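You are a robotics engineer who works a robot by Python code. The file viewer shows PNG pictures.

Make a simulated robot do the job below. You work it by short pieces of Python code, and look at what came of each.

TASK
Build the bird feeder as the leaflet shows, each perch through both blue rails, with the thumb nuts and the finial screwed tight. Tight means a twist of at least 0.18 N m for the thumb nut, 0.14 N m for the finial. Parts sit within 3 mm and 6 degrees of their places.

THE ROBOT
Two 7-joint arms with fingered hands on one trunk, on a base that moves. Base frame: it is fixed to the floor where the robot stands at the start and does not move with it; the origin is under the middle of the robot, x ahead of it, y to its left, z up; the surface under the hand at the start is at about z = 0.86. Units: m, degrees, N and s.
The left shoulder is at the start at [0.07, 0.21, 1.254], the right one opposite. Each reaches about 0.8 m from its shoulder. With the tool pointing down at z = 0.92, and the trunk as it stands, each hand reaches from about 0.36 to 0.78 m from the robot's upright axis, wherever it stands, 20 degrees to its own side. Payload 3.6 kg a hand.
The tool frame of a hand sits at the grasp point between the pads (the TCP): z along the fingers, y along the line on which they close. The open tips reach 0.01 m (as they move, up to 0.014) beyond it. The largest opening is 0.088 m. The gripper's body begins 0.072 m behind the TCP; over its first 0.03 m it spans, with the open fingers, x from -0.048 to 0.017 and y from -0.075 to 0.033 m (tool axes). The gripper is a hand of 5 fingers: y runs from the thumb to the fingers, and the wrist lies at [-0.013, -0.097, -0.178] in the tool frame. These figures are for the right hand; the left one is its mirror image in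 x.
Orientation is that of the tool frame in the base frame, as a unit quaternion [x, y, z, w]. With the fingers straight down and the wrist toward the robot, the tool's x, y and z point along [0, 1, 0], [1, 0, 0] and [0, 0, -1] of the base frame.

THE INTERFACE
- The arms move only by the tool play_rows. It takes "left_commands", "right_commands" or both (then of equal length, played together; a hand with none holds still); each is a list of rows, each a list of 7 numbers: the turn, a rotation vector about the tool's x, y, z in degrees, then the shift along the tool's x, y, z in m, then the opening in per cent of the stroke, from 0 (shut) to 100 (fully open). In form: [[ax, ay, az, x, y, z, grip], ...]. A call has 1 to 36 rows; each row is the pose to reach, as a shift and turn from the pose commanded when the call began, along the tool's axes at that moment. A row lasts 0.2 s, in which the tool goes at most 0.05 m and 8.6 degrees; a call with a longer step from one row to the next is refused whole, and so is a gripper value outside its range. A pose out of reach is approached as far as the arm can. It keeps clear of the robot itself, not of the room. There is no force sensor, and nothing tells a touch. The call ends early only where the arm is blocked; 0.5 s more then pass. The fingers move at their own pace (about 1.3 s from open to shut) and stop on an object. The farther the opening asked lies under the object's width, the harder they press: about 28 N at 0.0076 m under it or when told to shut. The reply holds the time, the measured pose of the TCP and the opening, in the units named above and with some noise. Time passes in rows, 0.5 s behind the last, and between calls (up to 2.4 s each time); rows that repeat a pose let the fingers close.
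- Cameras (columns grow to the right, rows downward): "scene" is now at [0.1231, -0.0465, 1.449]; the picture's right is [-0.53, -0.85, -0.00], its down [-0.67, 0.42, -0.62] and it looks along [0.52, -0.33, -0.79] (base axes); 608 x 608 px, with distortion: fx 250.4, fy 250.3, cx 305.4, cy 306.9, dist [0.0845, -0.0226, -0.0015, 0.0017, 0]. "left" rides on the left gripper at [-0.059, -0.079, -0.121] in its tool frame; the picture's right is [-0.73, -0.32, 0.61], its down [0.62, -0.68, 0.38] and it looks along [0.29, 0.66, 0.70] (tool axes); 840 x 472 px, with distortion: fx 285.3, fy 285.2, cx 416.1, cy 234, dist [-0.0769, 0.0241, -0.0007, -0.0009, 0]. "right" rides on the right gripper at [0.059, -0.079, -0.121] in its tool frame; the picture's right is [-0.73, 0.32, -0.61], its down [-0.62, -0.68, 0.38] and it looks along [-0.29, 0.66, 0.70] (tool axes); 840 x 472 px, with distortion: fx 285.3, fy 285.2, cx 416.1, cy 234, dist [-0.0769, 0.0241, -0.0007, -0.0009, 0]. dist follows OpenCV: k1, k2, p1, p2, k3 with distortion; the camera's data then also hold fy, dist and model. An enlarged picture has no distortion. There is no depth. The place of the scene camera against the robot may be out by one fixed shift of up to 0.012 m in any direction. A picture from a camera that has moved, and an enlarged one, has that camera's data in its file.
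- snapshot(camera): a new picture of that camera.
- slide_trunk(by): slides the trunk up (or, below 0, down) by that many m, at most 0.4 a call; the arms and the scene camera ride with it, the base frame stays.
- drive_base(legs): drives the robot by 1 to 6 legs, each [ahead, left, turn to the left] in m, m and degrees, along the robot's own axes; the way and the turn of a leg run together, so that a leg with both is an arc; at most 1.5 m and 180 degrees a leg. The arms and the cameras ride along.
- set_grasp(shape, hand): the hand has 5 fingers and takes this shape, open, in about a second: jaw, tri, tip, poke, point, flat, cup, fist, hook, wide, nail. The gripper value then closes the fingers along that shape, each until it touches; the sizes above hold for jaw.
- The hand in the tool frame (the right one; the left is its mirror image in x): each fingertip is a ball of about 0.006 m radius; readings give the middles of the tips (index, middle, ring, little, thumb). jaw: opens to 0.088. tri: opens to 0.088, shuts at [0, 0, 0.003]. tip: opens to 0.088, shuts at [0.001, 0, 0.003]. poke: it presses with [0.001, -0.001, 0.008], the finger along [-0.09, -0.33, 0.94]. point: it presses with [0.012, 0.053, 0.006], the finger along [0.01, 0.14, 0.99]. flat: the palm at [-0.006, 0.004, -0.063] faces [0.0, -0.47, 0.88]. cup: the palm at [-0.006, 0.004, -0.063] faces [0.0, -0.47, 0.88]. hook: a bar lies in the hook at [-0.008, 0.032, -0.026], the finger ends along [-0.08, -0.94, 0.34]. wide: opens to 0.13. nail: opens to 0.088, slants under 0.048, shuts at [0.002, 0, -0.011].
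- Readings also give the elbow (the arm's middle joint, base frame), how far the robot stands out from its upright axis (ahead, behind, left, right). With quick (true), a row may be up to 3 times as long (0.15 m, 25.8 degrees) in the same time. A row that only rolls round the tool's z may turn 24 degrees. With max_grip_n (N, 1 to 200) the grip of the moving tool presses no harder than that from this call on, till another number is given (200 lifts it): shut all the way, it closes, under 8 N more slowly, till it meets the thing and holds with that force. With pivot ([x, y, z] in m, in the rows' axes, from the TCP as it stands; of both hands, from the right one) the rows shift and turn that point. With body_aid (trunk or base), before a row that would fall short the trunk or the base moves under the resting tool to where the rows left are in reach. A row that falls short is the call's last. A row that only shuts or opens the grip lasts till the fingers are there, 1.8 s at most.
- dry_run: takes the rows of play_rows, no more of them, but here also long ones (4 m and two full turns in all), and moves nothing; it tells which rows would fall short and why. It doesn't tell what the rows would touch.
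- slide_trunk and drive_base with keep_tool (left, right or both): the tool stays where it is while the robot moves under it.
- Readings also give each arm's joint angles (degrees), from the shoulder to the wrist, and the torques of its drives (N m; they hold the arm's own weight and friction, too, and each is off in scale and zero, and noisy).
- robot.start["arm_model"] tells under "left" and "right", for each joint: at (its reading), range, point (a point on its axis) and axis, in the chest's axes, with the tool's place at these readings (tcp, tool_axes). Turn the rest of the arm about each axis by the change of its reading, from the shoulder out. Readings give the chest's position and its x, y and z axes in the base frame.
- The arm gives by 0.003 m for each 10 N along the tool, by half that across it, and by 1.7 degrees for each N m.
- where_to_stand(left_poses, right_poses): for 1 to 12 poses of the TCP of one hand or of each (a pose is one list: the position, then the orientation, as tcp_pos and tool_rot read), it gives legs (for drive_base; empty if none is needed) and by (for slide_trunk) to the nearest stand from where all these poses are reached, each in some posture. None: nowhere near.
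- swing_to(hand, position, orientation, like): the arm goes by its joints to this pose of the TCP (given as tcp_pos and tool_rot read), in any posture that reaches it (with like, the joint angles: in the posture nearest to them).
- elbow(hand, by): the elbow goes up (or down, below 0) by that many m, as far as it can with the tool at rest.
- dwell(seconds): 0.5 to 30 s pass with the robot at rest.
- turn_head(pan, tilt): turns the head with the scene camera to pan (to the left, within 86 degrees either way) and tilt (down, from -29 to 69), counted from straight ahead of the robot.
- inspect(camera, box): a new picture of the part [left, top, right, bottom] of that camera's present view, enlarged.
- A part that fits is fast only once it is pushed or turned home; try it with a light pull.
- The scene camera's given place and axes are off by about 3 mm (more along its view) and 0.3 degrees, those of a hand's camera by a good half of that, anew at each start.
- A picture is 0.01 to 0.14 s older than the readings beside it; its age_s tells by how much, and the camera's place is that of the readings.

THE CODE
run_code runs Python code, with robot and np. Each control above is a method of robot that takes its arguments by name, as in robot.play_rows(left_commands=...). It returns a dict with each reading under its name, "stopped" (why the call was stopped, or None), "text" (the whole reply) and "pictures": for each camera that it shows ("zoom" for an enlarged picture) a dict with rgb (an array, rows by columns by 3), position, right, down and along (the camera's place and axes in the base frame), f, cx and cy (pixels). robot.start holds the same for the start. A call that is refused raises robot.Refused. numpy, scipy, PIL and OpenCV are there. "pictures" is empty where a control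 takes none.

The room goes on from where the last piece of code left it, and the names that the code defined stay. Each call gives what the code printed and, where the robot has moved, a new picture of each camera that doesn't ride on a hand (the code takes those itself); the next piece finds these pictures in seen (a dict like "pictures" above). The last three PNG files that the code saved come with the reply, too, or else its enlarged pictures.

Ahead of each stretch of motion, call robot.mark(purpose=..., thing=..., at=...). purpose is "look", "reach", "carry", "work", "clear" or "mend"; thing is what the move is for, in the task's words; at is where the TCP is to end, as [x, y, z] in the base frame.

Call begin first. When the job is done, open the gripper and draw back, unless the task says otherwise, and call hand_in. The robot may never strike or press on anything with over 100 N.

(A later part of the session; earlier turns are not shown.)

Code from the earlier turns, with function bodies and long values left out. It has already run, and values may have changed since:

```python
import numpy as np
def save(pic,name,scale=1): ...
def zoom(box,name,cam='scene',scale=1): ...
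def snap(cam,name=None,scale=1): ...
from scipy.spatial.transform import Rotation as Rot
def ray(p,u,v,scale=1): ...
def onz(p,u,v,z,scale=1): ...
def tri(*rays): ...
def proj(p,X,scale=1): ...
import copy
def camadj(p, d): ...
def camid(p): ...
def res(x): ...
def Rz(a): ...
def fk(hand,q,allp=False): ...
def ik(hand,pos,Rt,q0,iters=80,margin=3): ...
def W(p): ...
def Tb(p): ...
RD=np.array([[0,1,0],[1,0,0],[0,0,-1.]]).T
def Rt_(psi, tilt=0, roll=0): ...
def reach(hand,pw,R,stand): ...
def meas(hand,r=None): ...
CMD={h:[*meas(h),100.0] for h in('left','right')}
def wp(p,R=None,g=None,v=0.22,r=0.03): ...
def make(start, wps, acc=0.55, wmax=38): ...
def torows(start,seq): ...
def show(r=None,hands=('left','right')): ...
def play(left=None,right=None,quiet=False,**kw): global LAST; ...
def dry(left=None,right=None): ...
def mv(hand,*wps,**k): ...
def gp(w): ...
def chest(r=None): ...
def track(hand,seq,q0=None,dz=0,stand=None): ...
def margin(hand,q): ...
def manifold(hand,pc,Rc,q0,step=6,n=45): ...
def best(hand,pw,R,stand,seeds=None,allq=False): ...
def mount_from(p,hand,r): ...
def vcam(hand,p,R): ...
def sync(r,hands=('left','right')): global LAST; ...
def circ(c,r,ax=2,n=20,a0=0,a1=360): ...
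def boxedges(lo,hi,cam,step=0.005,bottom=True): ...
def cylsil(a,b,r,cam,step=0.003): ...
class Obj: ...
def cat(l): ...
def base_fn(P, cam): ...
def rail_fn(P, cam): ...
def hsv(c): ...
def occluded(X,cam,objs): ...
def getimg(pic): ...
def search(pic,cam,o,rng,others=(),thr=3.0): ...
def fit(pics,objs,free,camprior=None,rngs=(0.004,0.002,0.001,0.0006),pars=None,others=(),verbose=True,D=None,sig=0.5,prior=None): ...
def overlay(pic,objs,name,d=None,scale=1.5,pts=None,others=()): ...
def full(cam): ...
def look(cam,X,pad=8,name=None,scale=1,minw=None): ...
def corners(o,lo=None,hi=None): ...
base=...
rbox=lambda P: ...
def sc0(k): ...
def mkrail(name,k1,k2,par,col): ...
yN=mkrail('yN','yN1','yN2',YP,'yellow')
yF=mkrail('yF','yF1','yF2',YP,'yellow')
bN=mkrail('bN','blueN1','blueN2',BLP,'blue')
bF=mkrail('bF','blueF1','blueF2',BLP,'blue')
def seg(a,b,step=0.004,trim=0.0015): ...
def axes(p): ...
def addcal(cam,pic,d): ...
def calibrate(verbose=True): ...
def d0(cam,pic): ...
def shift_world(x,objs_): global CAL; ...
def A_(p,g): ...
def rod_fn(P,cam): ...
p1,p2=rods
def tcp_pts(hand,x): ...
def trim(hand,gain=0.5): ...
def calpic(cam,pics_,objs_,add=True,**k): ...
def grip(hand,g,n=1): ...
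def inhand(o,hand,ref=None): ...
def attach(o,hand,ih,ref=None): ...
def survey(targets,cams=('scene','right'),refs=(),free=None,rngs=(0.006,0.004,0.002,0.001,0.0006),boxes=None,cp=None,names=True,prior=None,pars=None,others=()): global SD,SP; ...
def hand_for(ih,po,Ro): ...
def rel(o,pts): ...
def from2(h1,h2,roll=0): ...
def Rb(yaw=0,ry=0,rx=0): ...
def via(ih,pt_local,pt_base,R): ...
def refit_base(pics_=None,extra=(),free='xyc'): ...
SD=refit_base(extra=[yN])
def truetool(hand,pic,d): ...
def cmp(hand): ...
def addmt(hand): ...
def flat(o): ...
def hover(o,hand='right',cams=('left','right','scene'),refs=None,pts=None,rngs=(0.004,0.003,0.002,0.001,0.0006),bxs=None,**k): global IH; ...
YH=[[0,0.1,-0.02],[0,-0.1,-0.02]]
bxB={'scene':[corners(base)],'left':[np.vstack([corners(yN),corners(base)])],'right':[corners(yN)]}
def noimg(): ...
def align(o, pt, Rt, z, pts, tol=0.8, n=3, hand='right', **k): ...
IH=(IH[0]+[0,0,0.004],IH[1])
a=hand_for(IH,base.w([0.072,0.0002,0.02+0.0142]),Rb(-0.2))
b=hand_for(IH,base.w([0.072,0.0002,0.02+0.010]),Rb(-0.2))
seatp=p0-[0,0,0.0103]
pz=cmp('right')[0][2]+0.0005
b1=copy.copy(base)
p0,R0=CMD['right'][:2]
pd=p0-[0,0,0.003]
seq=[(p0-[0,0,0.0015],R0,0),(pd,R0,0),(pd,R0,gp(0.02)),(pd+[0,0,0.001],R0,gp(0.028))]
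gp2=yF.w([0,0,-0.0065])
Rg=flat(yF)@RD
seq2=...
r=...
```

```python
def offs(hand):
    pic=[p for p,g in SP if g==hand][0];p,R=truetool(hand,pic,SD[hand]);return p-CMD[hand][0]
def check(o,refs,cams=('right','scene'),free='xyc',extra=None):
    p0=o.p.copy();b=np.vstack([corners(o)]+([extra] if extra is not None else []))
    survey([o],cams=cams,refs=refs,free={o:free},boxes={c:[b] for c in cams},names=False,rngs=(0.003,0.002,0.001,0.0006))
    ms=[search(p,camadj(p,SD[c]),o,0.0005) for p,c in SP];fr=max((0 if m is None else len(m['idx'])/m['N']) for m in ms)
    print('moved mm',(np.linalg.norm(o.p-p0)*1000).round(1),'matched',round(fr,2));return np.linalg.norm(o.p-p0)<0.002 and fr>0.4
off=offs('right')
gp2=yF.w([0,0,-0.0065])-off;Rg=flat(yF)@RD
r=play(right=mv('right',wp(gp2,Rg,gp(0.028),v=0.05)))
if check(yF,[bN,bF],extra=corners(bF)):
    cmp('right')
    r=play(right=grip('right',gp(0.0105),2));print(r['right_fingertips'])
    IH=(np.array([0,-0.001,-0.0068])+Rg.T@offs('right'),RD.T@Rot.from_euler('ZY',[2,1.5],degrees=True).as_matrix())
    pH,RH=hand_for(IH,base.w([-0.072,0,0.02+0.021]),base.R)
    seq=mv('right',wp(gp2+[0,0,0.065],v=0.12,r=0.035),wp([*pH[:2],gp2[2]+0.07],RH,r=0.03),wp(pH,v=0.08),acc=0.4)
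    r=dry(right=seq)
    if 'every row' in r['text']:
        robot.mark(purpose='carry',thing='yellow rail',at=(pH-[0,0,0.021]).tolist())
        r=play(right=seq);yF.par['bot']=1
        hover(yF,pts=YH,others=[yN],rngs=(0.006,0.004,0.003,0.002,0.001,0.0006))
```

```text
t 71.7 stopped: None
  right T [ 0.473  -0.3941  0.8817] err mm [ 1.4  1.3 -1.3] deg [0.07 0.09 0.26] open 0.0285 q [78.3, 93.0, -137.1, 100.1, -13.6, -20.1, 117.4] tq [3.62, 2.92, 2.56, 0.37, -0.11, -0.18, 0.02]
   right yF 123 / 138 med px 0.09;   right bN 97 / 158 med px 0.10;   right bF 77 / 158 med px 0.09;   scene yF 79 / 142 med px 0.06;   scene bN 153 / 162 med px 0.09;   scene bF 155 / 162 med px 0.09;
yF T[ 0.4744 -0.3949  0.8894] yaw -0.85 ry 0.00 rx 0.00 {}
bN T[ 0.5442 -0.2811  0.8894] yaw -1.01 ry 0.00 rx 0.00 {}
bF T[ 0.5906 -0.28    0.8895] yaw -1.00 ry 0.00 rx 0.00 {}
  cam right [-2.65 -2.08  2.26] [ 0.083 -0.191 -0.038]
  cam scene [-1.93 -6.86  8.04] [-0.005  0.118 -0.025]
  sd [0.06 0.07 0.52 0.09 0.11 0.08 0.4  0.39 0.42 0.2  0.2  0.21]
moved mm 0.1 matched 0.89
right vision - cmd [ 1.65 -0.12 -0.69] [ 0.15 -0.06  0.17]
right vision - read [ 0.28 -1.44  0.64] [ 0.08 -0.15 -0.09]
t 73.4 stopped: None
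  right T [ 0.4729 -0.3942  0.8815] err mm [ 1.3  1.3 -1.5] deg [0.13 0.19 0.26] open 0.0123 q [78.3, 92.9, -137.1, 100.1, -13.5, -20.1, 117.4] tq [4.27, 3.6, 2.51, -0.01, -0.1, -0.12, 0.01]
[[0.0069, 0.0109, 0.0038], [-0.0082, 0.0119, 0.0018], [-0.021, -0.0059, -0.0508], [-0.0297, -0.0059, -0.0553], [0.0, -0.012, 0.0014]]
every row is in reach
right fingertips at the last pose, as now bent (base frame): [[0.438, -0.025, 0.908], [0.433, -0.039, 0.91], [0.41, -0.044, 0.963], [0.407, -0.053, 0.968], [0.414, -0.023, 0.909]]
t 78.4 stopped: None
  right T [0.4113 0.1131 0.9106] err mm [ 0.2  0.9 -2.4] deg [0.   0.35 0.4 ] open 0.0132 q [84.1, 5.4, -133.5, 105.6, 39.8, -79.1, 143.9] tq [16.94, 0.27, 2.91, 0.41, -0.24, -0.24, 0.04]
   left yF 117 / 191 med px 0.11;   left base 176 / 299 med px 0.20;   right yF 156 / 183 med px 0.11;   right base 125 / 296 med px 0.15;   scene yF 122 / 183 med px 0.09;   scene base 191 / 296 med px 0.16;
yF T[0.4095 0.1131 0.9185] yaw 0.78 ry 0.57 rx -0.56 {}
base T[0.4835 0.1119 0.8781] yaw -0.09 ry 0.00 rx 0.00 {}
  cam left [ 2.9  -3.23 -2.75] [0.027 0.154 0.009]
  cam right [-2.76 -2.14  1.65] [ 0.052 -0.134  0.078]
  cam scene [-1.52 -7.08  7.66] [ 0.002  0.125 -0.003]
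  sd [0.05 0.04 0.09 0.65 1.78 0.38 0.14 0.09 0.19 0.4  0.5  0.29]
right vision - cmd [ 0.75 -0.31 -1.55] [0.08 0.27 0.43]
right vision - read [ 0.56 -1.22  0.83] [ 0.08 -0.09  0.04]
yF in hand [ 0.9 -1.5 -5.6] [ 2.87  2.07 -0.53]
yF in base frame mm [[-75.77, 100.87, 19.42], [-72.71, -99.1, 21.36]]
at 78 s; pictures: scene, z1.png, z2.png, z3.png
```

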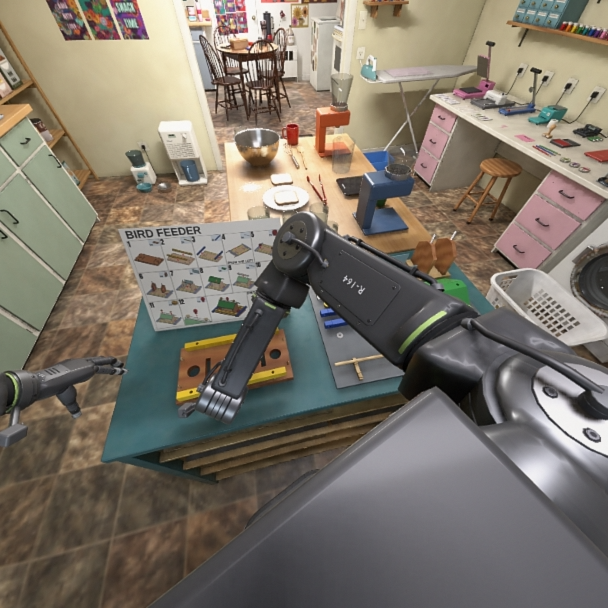

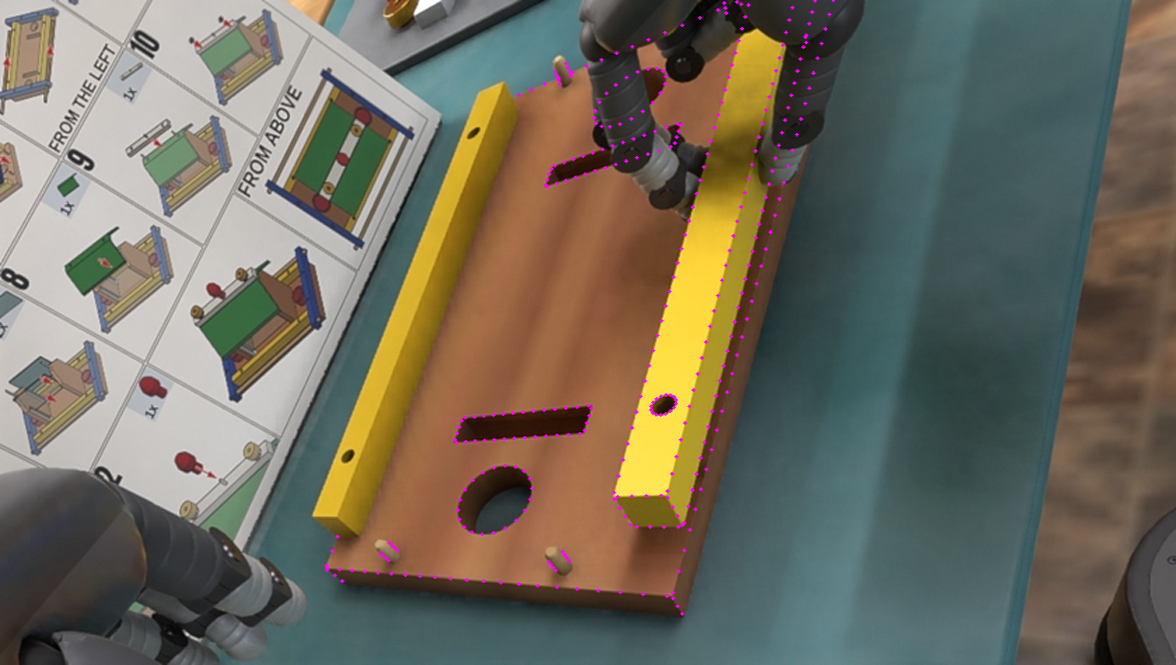

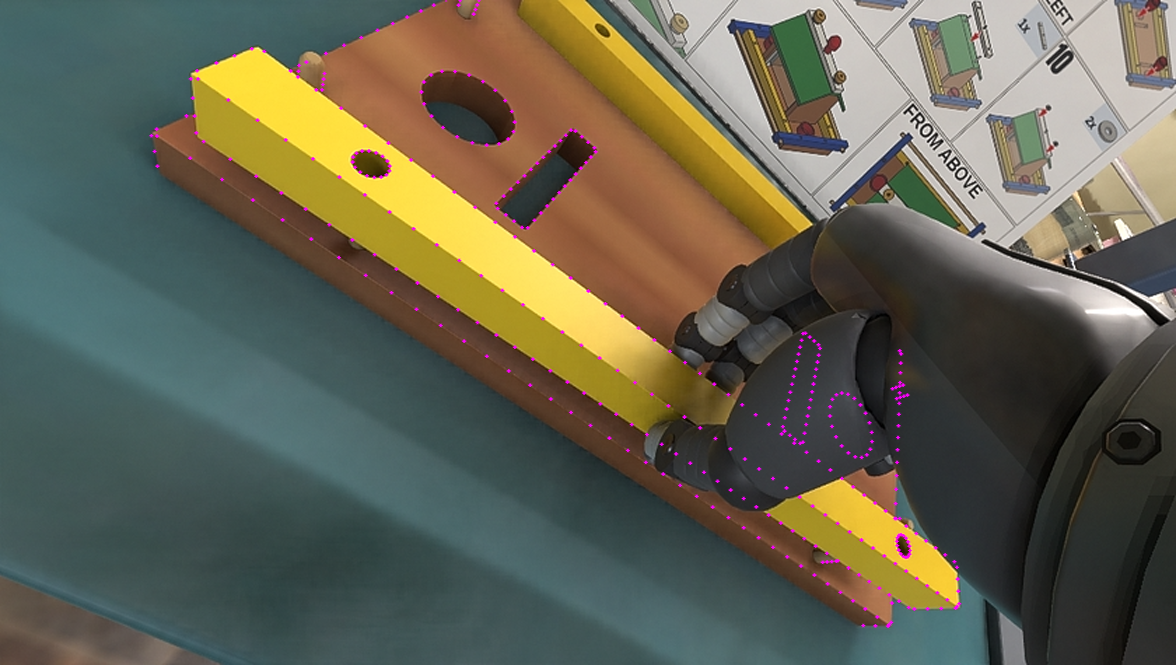

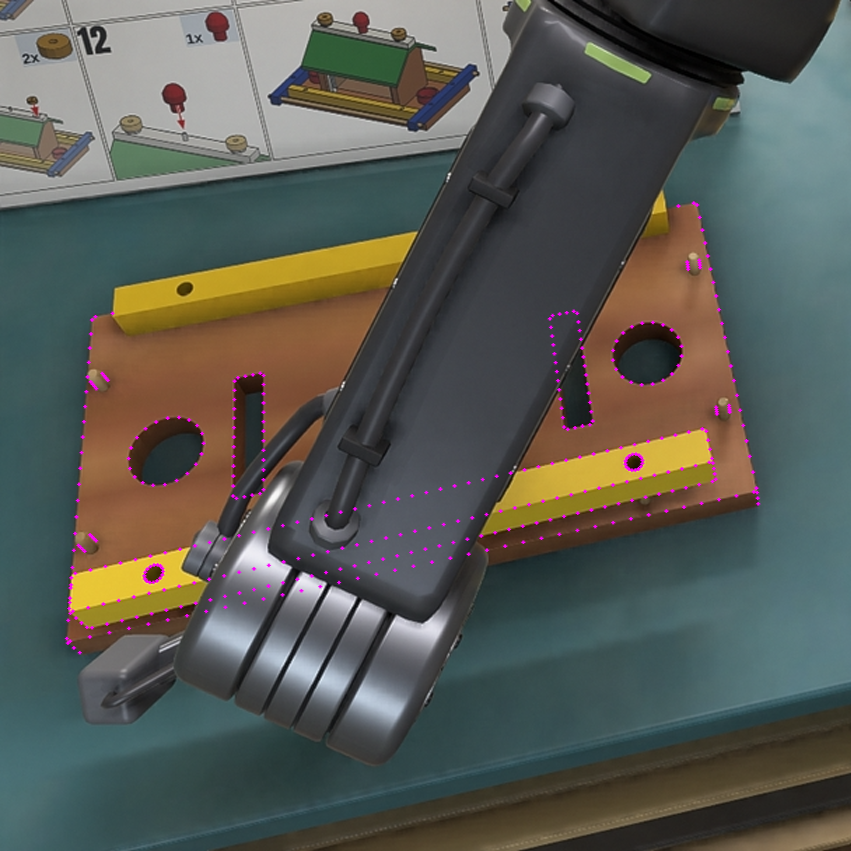

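```python
def insert(o,pt,Rt,pts,top=0.014,tol=1.3,hand='right',press=0.003,**k):
    pt=np.array(pt,float)
    if not align(o,pt,Rt,top+0.0017,pts,tol=tol,hand=hand,**k): return False
    a=hand_for(IH,base.w(pt+[0,0,top+0.0005]),Rt);b=hand_for(IH,base.w(pt+[0,0,top-0.004]),Rt)
    play(**{hand:mv(hand,wp(*a,v=0.008,r=0),wp(*b,v=0.01),wmax=4)},quiet=True)
    x=hover(o,hand,pts=pts,names=False,rngs=(0.005,0.003,0.002,0.001,0.0006),**k)
    z0=(pt+np.array(pts)@(base.R.T@Rt).T)[:,2]*1000
    if (x[:,2]-z0).max()>top*1000-1.6: print('NOT IN');return False
    b=hand_for(IH,o.p*[1,1,0]+[0,0,base.w(pt)[2]-press],o.R)
    play(**{hand:mv(hand,wp(b[0],v=0.02))})
    o.p=base.w(pt);o.R=Rt.copy()
    return True
ok=insert(yF,[-0.0718,0,0.02],base.R,YH,others=[yN]);print(ok)
if ok:
    survey([yF],cams=('left','right','scene'),refs=[base],boxes={'scene':[corners(base)],'left':[corners(base)],'right':[corners(yF)]},cp={c:(0.001,0.12) for c in bxB},names=False,rngs=(0.003,0.002,0.001,0.0006),others=[yN]);rel(yF,YH)
noimg()
```

```text
left yF 118 / 191 med px 0.07;   left base 172 / 299 med px 0.15;   right yF 156 / 183 med px 0.11;   right base 125 / 296 med px 0.19;   scene yF 120 / 183 med px 0.09;   scene base 191 / 296 med px 0.18;
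yF T[0.4117 0.1122 0.914 ] yaw -0.19 ry -0.77 rx -0.17 {}
base T[0.4835 0.1119 0.8781] yaw -0.09 ry 0.00 rx 0.00 {}
  cam left [ 2.97 -3.22 -3.01] [0.008 0.15  0.006]
  cam right [-3.63 -1.68  1.96] [ 0.075 -0.085  0.097]
  cam scene [-1.41 -7.11  7.64] [ 0.003  0.134 -0.009]
  sd [0.05 0.04 0.08 0.64 1.77 0.37 0.14 0.1  0.19 0.4  0.5  0.29]
right vision - cmd [ 0.75 -0.13 -1.25] [-0.03  0.14  0.25]
right vision - read [1.49 0.3  0.95] [ 0.   -0.11  0.12]
yF in hand [ 1.1 -1.5 -5.7] [ 2.78  1.3  -0.71]
yF in base frame mm [[-71.42, 100.14, 15.55], [-71.78, -99.86, 16.15]]
ERR [0.41 0.15]
   left yF 116 / 191 med px 0.07;   left base 175 / 299 med px 0.21;   right yF 155 / 183 med px 0.10;   right base 117 / 296 med px 0.16;   scene yF 121 / 183 med px 0.09;   scene base 191 / 296 med px 0.18;
yF T[0.4114 0.1115 0.9084] yaw 0.03 ry 1.22 rx -0.54 {}
base T[0.4835 0.1119 0.8781] yaw -0.09 ry 0.00 rx 0.00 {}
  cam left [ 2.71 -3.31 -2.8 ] [0.048 0.126 0.026]
  cam right [-3.68 -2.83  1.92] [ 0.004 -0.194  0.114]
  cam scene [-1.68 -7.06  7.58] [-0.004  0.12   0.001]
  sd [0.05 0.04 0.09 0.69 1.78 0.39 0.14 0.1  0.19 0.4  0.51 0.3 ]
right vision - cmd [ 0.1  -0.55 -0.79] [-0.13 -0.08  0.17]
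right vision - read [ 0.04 -0.79  0.13] [ 0.07 -0.14  0.07]
yF in hand [ 0.6 -1.8 -6. ] [ 2.89  2.51 -1.25]
yF in base frame mm [[-72.8, 99.29, 9.31], [-72.32, -100.7, 11.21]]
t 82.4 stopped: None
  right T [0.4133 0.1099 0.8904] err mm [-0.1 -1.   1.2] deg [-0.09 -0.17  0.1 ] open 0.0126 q [81.1, 4.7, -134.8, 102.0, 37.8, -77.9, 145.4] tq [14.46, 0.44, 2.14, 0.33, 0.03, 0.01, -0.1]
True
   left yF 118 / 191 med px 0.12;   left base 165 / 299 med px 0.22;   right yF 154 / 183 med px 0.11;   right base 110 / 296 med px 0.15;   scene yF 119 / 183 med px 0.10;   scene base 191 / 296 med px 0.18;
yF T[0.4113 0.112  0.8983] yaw 0.01 ry -0.05 rx -0.07 {}
base T[0.4835 0.1119 0.8781] yaw -0.09 ry 0.00 rx 0.00 {}
  cam scene [-1.35 -7.13  7.71] [ 0.018  0.137 -0.027]
  cam left [ 3.28 -3.3  -3.34] [-0.012  0.145  0.004]
  cam right [-2.77 -1.65  1.95] [ 0.055 -0.079  0.066]
  sd [0.05 0.04 0.09 0.74 1.79 0.41 0.24 0.27 0.19 0.36 0.36 0.27]
yF in base frame mm [[-72.45, 99.98, 0.02], [-72.1, -100.02, 0.28]]
at 82 s; pictures: scene, z1.png
```

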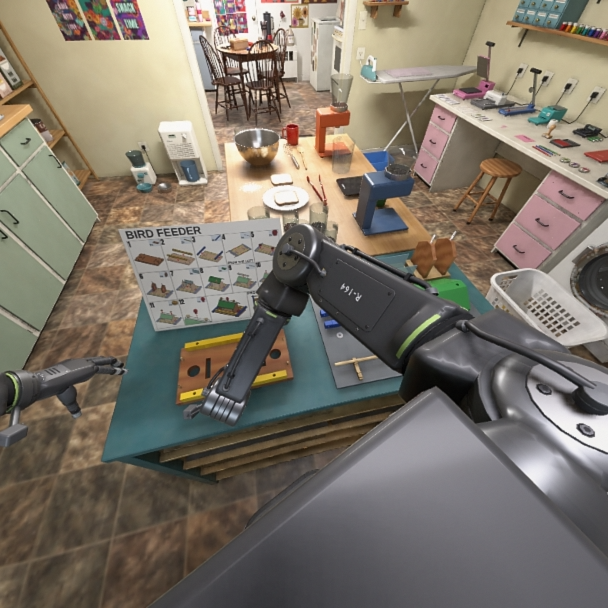

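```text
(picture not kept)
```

```python
def release(hand,w,up=0.0015):
    p0,R0=CMD[hand][:2];g0=CMD[hand][2]
    return [(p0+[0,0,up],R0,g0),(p0+[0,0,up],R0,gp(w-0.006)),(p0+[0,0,up+0.001],R0,gp(w))]
def goto_pick(o,gl,Rg,w,hand='right',rel_=None,zc=0.97,hov=0.033,name='part',relname=None,mid=None):
    g=o.w(gl);st=CMD[hand] if rel_ is None else rel_[-1]
    seq=make(st,[wp([*st[0][:2],max(zc,st[0][2]+0.02)],v=0.15,r=0.04)]+(mid or [])+[wp([*g[:2],max(zc,g[2]+hov+0.03)],Rg,gp(w),r=0.05),wp(g+[0,0,hov],v=0.12)])
    allr=(rel_ or [])+seq
    r=dry(**{hand:allr if len(allr)<=36 else allr[1::2]+allr[-1:]})
    if 'every row' not in r['text']: return False
    if rel_:
        robot.mark(purpose='clear',thing=relname,at=rel_[-1][0].tolist());play(**{hand:rel_},quiet=True)
    robot.mark(purpose='reach',thing=name,at=g.tolist());play(**{hand:seq});return True
goto_pick(bN,[0,0,-0.0065],flat(bN)@RD,0.028,rel_=release('right',0.028),name='blue rail',relname='yellow rail')
survey([bN],cams=('right','scene'),refs=[bF],free={bN:'xyc'},boxes={c:[np.vstack([corners(bN),corners(bF)])] for c in('right','scene')});addmt('right');cmp('right');
```

```text
every row is in reach
right fingertips at the last pose, as now bent (base frame): [[0.437, -0.44, 0.912], [0.433, -0.453, 0.912], [0.413, -0.461, 0.969], [0.409, -0.47, 0.974], [0.413, -0.438, 0.913]]
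t 88.5 stopped: None
  right T [ 0.5456 -0.2799  0.9147] err mm [ 1.4  1.2 -1.2] deg [0.16 0.03 0.3 ] open 0.0287 q [78.1, 80.3, -124.8, 105.0, 16.0, -34.8, 96.5] tq [9.62, 2.44, 3.44, 0.8, -0.13, -0.09, 0.06]
   right bN 125 / 158 med px 0.12;   right bF 78 / 158 med px 0.23;   scene bN 131 / 162 med px 0.12;   scene bF 82 / 162 med px 0.13;
bN T[ 0.5441 -0.2811  0.8894] yaw -1.02 ry 0.00 rx 0.00 {}
bF T[ 0.5906 -0.28    0.8895] yaw -1.00 ry 0.00 rx 0.00 {}
  cam right [-2.88 -2.4   1.28] [ 0.007 -0.161  0.026]
  cam scene [-1.85 -6.94  7.88] [ 0.003  0.109 -0.017]
  sd [0.04 0.05 0.45 0.1  0.1  0.08 0.44 0.49 0.4  0.21 0.2  0.21]
right vision - cmd [ 2.39 -0.15 -1.11] [ 0.27 -0.06  0.38]
right vision - read [ 0.96 -1.36  0.13] [ 0.11 -0.09  0.07]
at 89 s; pictures: scene, z1.png, z2.png
```

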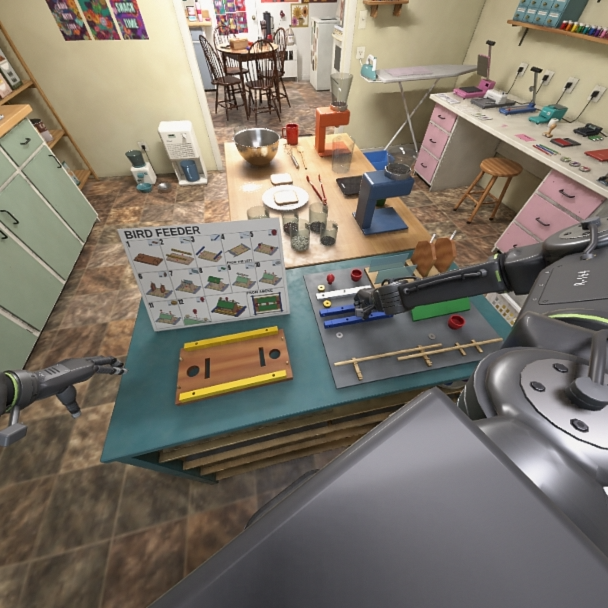

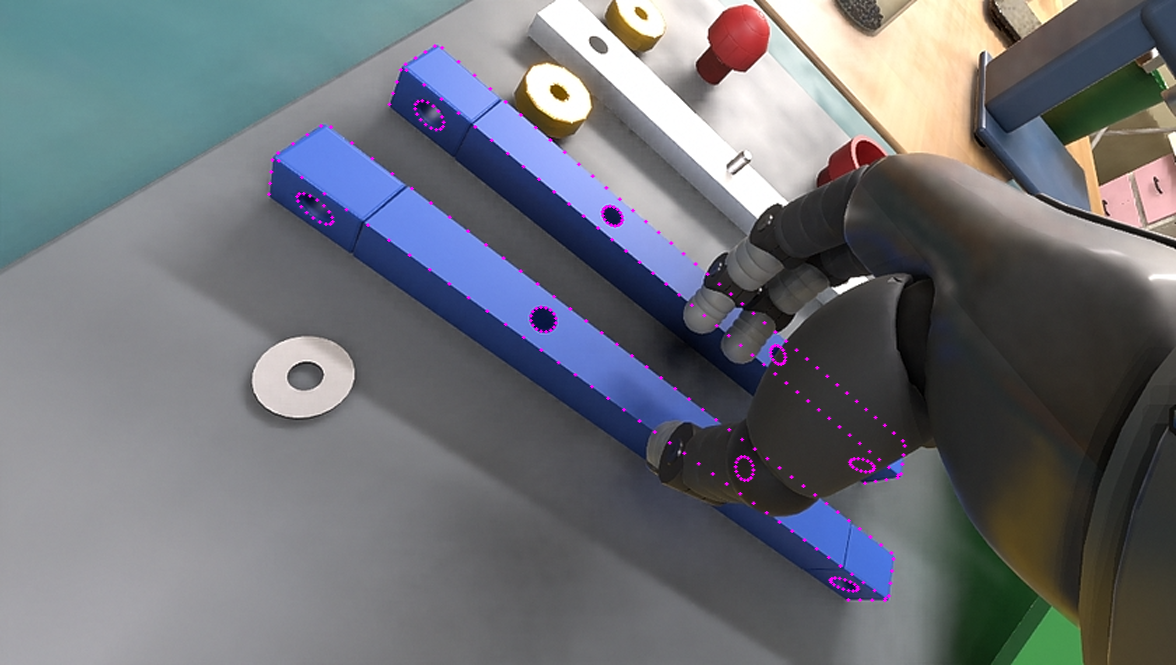

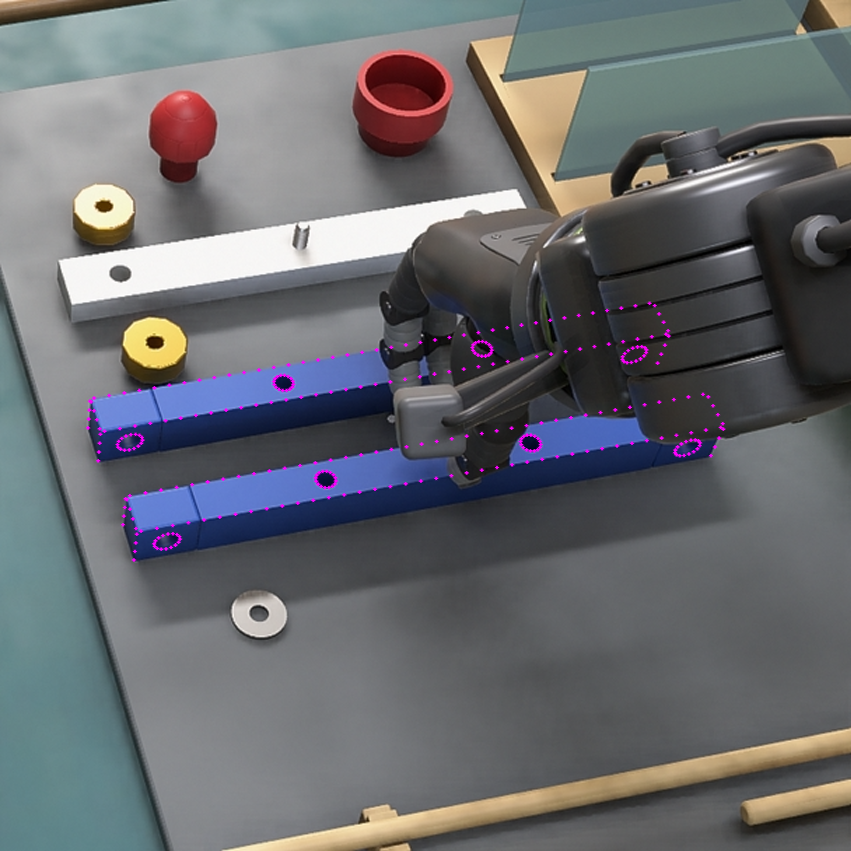

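```python
def pick_rail(o,refs,extra=None):
    global IH
    g=o.w([0,0,-0.0065])-offs('right');Rg=flat(o)@RD
    play(right=mv('right',wp(g,Rg,gp(0.028),v=0.05)),quiet=True)
    if not check(o,refs,extra=extra): return False
    cmp('right');r=play(right=grip('right',gp(0.0105),2));print(r['right_fingertips'])
    IH=(np.array([0,-0.0012,-0.0065])+Rg.T@offs('right'),RD.T@Rot.from_euler('ZY',[2.8,1.8],degrees=True).as_matrix());return True
BH=[[0,0.04,-0.02],[0,-0.04,-0.02],[0,0.075,-0.02],[0,-0.075,-0.02]]
if pick_rail(bN,[bF],corners(bF)):
    RB=Rb(90);pH,RH=hand_for(IH,base.w([0,0.1425,0.02+0.027]),RB);p0=CMD['right'][0]
    seq=mv('right',wp(p0+[0,0,0.065],v=0.12,r=0.035),wp(W([0.485,0.12,0.955]),RH,r=0.05),wp([*pH[:2],0.955],RH,r=0.025),wp(pH,v=0.08),acc=0.4)
    r=dry(right=seq)
    if 'every row' in r['text']:
        robot.mark(purpose='carry',thing='blue rail',at=(pH-[0,0,0.027]).tolist())
        r=play(right=seq);bN.par['bot']=1
        hover(bN,pts=BH,refs=[base,yN,yF],rngs=(0.006,0.004,0.003,0.002,0.001,0.0006))
```

```text
right bN 127 / 158 med px 0.11;   right bF 68 / 158 med px 0.22;   scene bN 83 / 162 med px 0.19;   scene bF 80 / 162 med px 0.12;
bN T[ 0.5442 -0.2811  0.8894] yaw -1.02 ry 0.00 rx 0.00 {}
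bF T[ 0.5906 -0.28    0.8895] yaw -1.00 ry 0.00 rx 0.00 {}
  cam right [-2.68 -2.77  1.76] [ 0.01  -0.187  0.014]
  cam scene [-1.78 -7.03  7.78] [-0.003  0.113 -0.007]
  sd [0.05 0.05 0.53 0.1  0.09 0.08 0.44 0.49 0.44 0.21 0.21 0.22]
moved mm 0.1 matched 0.8
right vision - cmd [ 1.56  0.56 -0.76] [ 0.22 -0.09  0.38]
right vision - read [ 1.09  0.95 -0.6 ] [-0.1  -0.14  0.06]
t 91.6 stopped: None
  right T [ 0.5424 -0.2813  0.8839] err mm [ 0.7 -0.4 -0.2] deg [0.16 0.03 0.31] open 0.0124 q [71.6, 76.2, -123.4, 100.6, 8.6, -33.4, 105.5] tq [9.94, 4.72, 2.97, 0.32, -0.18, -0.11, 0.02]
[[0.0072, 0.0103, 0.0028], [-0.0073, 0.0119, 0.0022], [-0.0208, -0.0058, -0.0533], [-0.0299, -0.0061, -0.0577], [-0.0003, -0.0121, 0.0023]]
every row is in reach
right fingertips at the last pose, as now bent (base frame): [[0.537, 0.097, 0.915], [0.551, 0.092, 0.917], [0.556, 0.069, 0.971], [0.565, 0.065, 0.975], [0.535, 0.073, 0.916]]
t 97.4 stopped: None
  right T [0.484  0.2549 0.9194] err mm [-0.4  0.7  0. ] deg [0.02 0.25 0.25] open 0.0108 q [88.3, -4.7, -145.7, 63.6, 10.9, 9.1, 99.9] tq [22.13, 0.23, 2.45, -2.36, 0.05, -0.04, 0.06]
   left bN 149 / 205 med px 0.23;   left base 171 / 299 med px 0.27;   left yN 120 / 191 med px 0.08;   left yF 132 / 191 med px 0.09;   right bN 153 / 197 med px 0.22;   right base 45 / 290 med px 0.14;   right yN 29 / 183 med px 0.28;   right yF 34 / 85 med px 0.39;   scene bN 104 / 205 med px 0.18;   scene base 185 / 296 med px 0.14;   scene yN 161 / 183 med px 0.10;   scene yF 183 / 183 med px 0.09;
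bN T[0.4808 0.2512 0.9239] yaw 89.17 ry -1.88 rx -1.30 {}
base T[0.4835 0.1119 0.8781] yaw -0.09 ry 0.00 rx 0.00 {}
yN T[0.5566 0.1112 0.898 ] yaw -0.08 ry -0.60 rx -0.00 {}
yF T[0.4113 0.112  0.8983] yaw 0.01 ry -0.05 rx -0.07 {}
  cam left [ 3.19 -3.18 -2.93] [0.016 0.173 0.001]
  cam right [-1.18 -5.16  2.39] [0.158 0.101 0.039]
  cam scene [-1.35 -6.78  7.62] [-0.011  0.135 -0.036]
  sd [0.04 0.03 0.06 1.91 0.52 0.35 0.1  0.07 0.15 0.31 0.4  0.19]
right vision - cmd [-3.84  0.32 -0.87] [-0.06  0.28  0.22]
right vision - read [-3.49 -0.37 -0.91] [-0.08  0.02 -0.04]
bN in hand [ 3.4 -3.1 -4.7] [ 2.06 -0.08 -1.32]
bN in base frame mm [[-42.47, 140.43, 24.94], [37.51, 139.34, 26.76], [-77.45, 140.9, 24.15], [72.49, 138.86, 27.55]]
at 97 s; pictures: scene, z1.png, z2.png, z3.png
```

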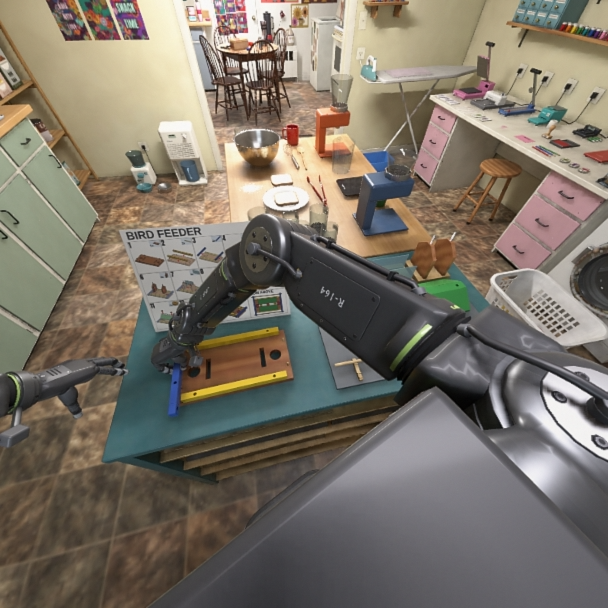

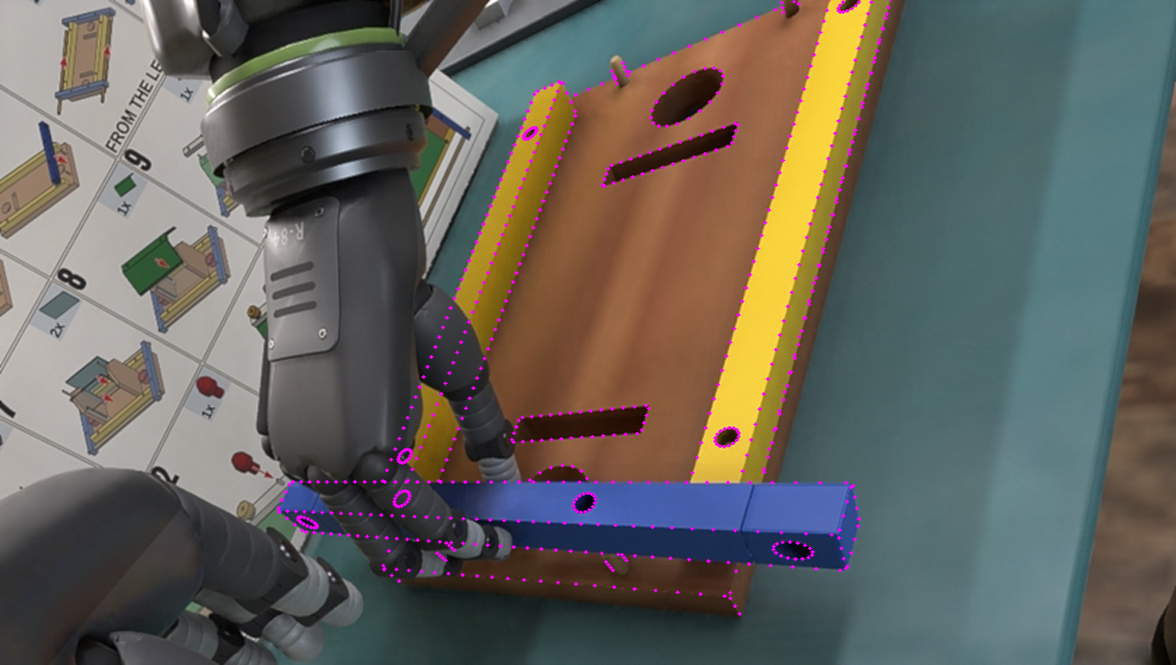

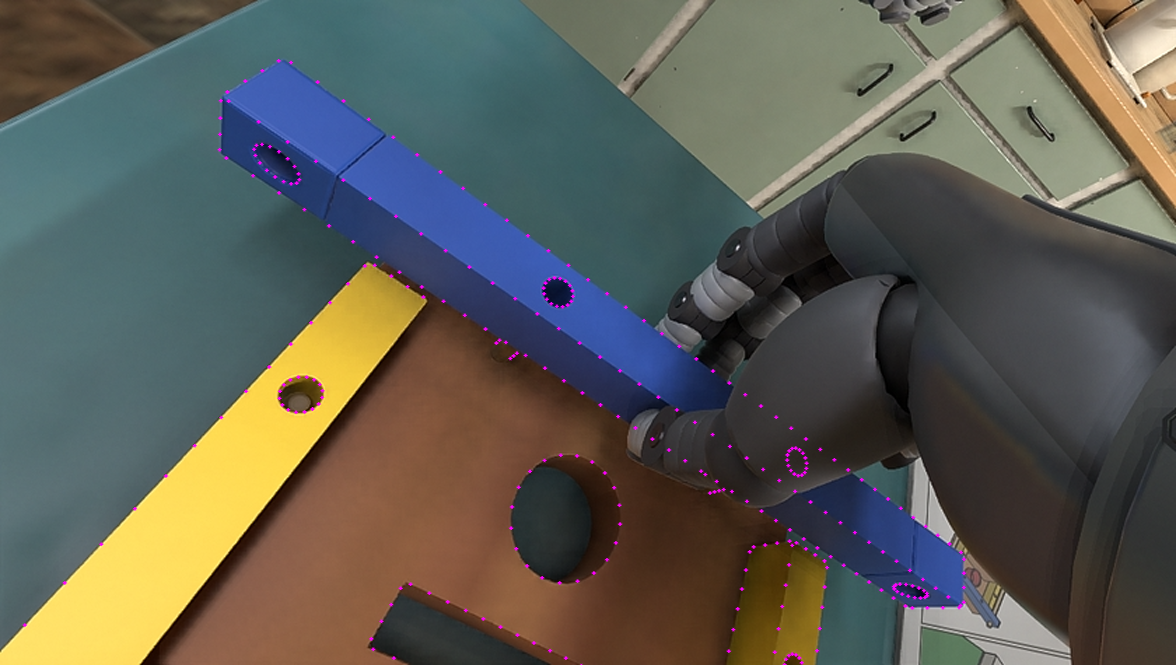

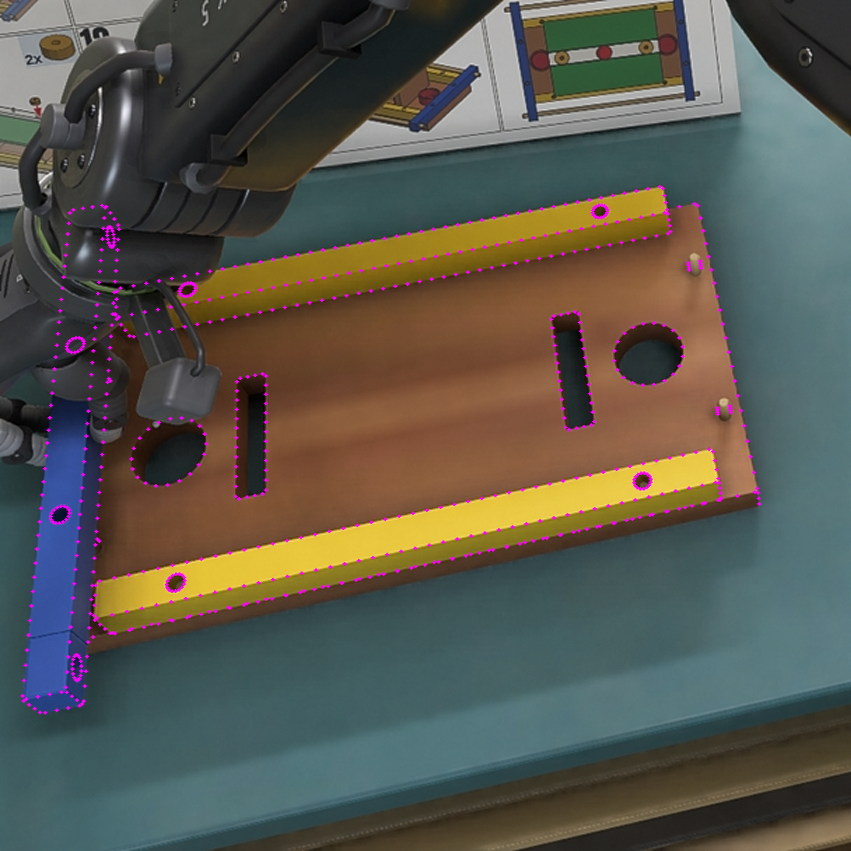

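```python
def addc(c): addcal(c,[p for p,g in SP if g==c][0],SD[c])
addc('right')
def insert_blue(o,s):
    RB=Rb(90);pt=np.array([0,s*0.1425,0.02]);k=dict(refs=[base,yN,yF])
    if not align(o,pt,RB,0.022,BH,tol=0.8,**k): return False
    addc('right')
    a=hand_for(IH,base.w(pt+[0,0,0.0205]),RB);b=hand_for(IH,base.w(pt+[0,0,0.0165]),RB)
    play(right=mv('right',wp(*a,v=0.008,r=0),wp(*b,v=0.01),wmax=4),quiet=True)
    x=hover(o,pts=BH,names=False,**k)
    if x[:,2].max()>18.7: print('ON YELLOW');return False
    a=hand_for(IH,base.w(pt+[0,-s*0.0004,0.0145]),RB);b=hand_for(IH,base.w(pt+[0,-s*0.0004,0.010]),RB)
    play(right=mv('right',wp(*a,v=0.008,r=0),wp(*b,v=0.01),wmax=4),quiet=True)
    x=hover(o,pts=BH,names=False,rngs=(0.005,0.003,0.002,0.001,0.0006),**k)
    if x[:2,2].max()>12.4: print('NOT IN');return False
    play(right=mv('right',wp(CMD['right'][0]-[0,0,x[:,2].mean()/1000+0.003],v=0.02)))
    o.p=base.w([0,s*0.142,0.02]);o.R=RB
    survey([o],cams=('left','right','scene'),refs=k['refs'],boxes={'scene':[corners(base)],'left':[corners(base)],'right':[corners(o)]},cp={c:(0.001,0.12) for c in bxB},names=False,rngs=(0.003,0.002,0.001,0.0006));rel(o,BH)
    return True
import io,contextlib
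def brief(f,*a,keep=('ERR','base frame','vision - cmd','NOT','ON ',' T [','STOP','moved','in hand','short','every row'),**k):
    s=io.StringIO()
    try:
        with contextlib.redirect_stdout(s): out=f(*a,**k)
    finally:
        for l in s.getvalue().split('\n'):
            if any(w in l for w in keep): print(l)
    return out
print(brief(insert_blue,bN,1));noimg()
```

```text
right vision - cmd [-3.4  -0.16 -0.32] [-0.08  0.09  0.03]
bN in hand [ 3.  -2.8 -5.8] [2.2  1.67 1.24]
bN in base frame mm [[-40.43, 142.12, 24.98], [39.49, 142.26, 21.4], [-75.4, 142.06, 26.54], [74.45, 142.32, 19.83]]
ERR [0.57 0.56 0.59 0.57]
right vision - cmd [-3.92 -0.48 -0.17] [-0.25  0.17  0.16]
bN in hand [ 3.3 -3.2 -5.5] [ 1.72  1.92 -0.26]
bN in base frame mm [[-39.82, 142.32, 15.05], [40.15, 141.66, 17.14], [-74.81, 142.61, 14.14], [75.14, 141.37, 18.05]]
right vision - cmd [-3.45 -0.86 -1.77] [0.14 0.09 0.  ]
bN in hand [ 2.9 -3.9 -3.8] [2.11 0.04 0.82]
bN in base frame mm [[-39.95, 141.8, 9.05], [40.03, 142.38, 7.55], [-74.95, 141.55, 9.71], [75.02, 142.64, 6.9]]
  right T [0.4864 0.2589 0.8916] err mm [-0.8  1.6  0.2] deg [ 0.12  0.05 -0.13] open 0.0106 q [79.5, -1.8, -135.5, 56.1, -24.6, 12.8, 123.0] tq [18.8, -0.21, 2.18, -1.11, -0.01, -0.16, -0.08]
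bN in base frame mm [[-40.12, 142.58, -0.03], [39.88, 142.2, -0.2], [-75.12, 142.75, 0.04], [74.88, 142.03, -0.28]]
True
at 104 s; pictures: scene, z1.png
```

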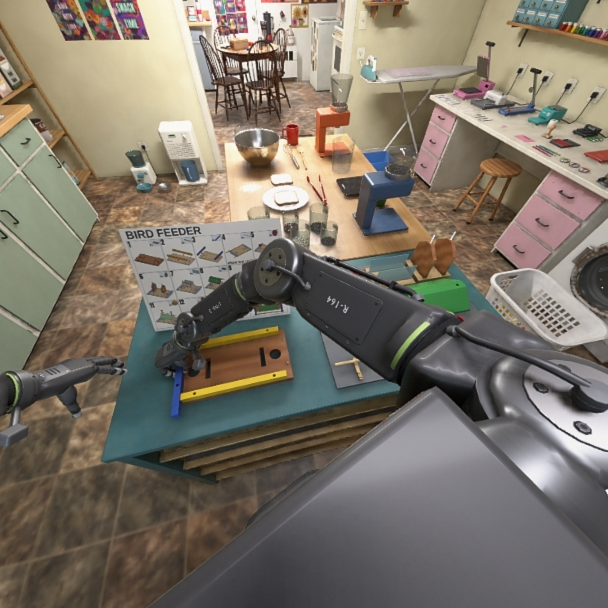

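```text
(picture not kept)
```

```python
addc('right');addc('left');addc('scene')
xw=calibrate();xw[4:6]=0
ALL=[base,yN,yF,bN,bF,p1,p2];shift_world(xw,ALL)
ok=goto_pick(bF,[0,0,-0.0065],flat(bF)@RD,0.028,rel_=release('right',0.028),name='blue rail',relname='blue rail',mid=[wp(W([0.5,0.1,0.97]),Rt_(70),r=0.05)])
if ok:
    survey([bF],cams=('right','scene'),free={bF:'xyc'},cp={'scene':(0.0003,0.03),'right':(0.001,0.12)});addmt('right');cmp('right');
```

```text
world shift T mm [0.24 1.4  0.15] yaw -0.036 sd [0.36 0.38 1.4  0.99]
scene [ 5.69 -4.58 -6.16] [-0.111  0.056  0.027]
left [-0.43 -0.76  4.33] [0.005 0.162 0.029]
right [ 0.37  1.49 -3.13] [0.151 0.037 0.091]
[[-0.3   0.17 -0.28 -0.02 -0.04  0.  ]
 [ 1.66 -0.42  0.26 -0.06  0.16  0.  ]
 [-0.73  0.07 -0.27 -0.12 -0.05 -0.05]
 [-0.17 -0.1   0.08  0.01  0.   -0.  ]
 [-0.32  0.67 -0.52 -0.02  0.09 -0.04]
 [-0.41 -0.29  0.85 -0.06 -0.04  0.05]
 [ 0.29 -0.26  0.59  0.02  0.06  0.  ]
 [-0.64  1.27  0.43 -0.19 -0.17 -0.03]
 [-0.08  0.13  0.07  0.04  0.03  0.04]
 [ 0.55 -0.37 -0.9   0.01  0.01 -0.01]
 [ 0.64 -0.34  1.35  0.01 -0.03 -0.07]
 [-1.24 -0.35  0.8   0.01  0.02 -0.01]
 [-0.13 -0.3  -0.51 -0.    0.02 -0.01]
 [ 0.66  0.54 -1.17  0.03  0.11  0.07]
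 [ 0.07 -0.56 -0.47  0.03  0.01  0.04]
 [ 0.14  0.15 -0.31 -0.   -0.   -0.01]]
every row is in reach
right fingertips at the last pose, as now bent (base frame): [[0.482, -0.451, 0.911], [0.478, -0.466, 0.912], [0.458, -0.473, 0.968], [0.454, -0.482, 0.972], [0.456, -0.45, 0.912]]
t 111.1 stopped: None
  right T [ 0.5915 -0.2801  0.9138] err mm [ 0.9 -1.4 -2.4] deg [0.04 0.25 0.  ] open 0.0263 q [75.7, 74.5, -120.0, 94.9, 24.7, -31.3, 90.0] tq [10.65, 3.22, 3.65, -0.13, -0.21, 0.05, 0.07]
   right bF 123 / 158 med px 0.14;   scene bF 152 / 162 med px 0.14;
bF T[ 0.5906 -0.2788  0.8897] yaw -1.00 ry 0.00 rx 0.00 {}
  cam scene [-1.47 -5.48  7.75] [-0.005  0.107 -0.055]
  cam right [-3.15 -0.33  2.8 ] [ 0.064 -0.175  0.027]
  sd [0.18 0.17 0.42 0.1  0.1  0.1  0.16 0.16 0.17 0.19 0.19 0.1 ]
right vision - cmd [ 0.46 -1.88 -0.35] [-0.06  0.11  0.15]
right vision - read [-0.44 -0.52  2.04] [-0.1  -0.14  0.15]
at 111 s; pictures: scene, z1.png, z2.png
```

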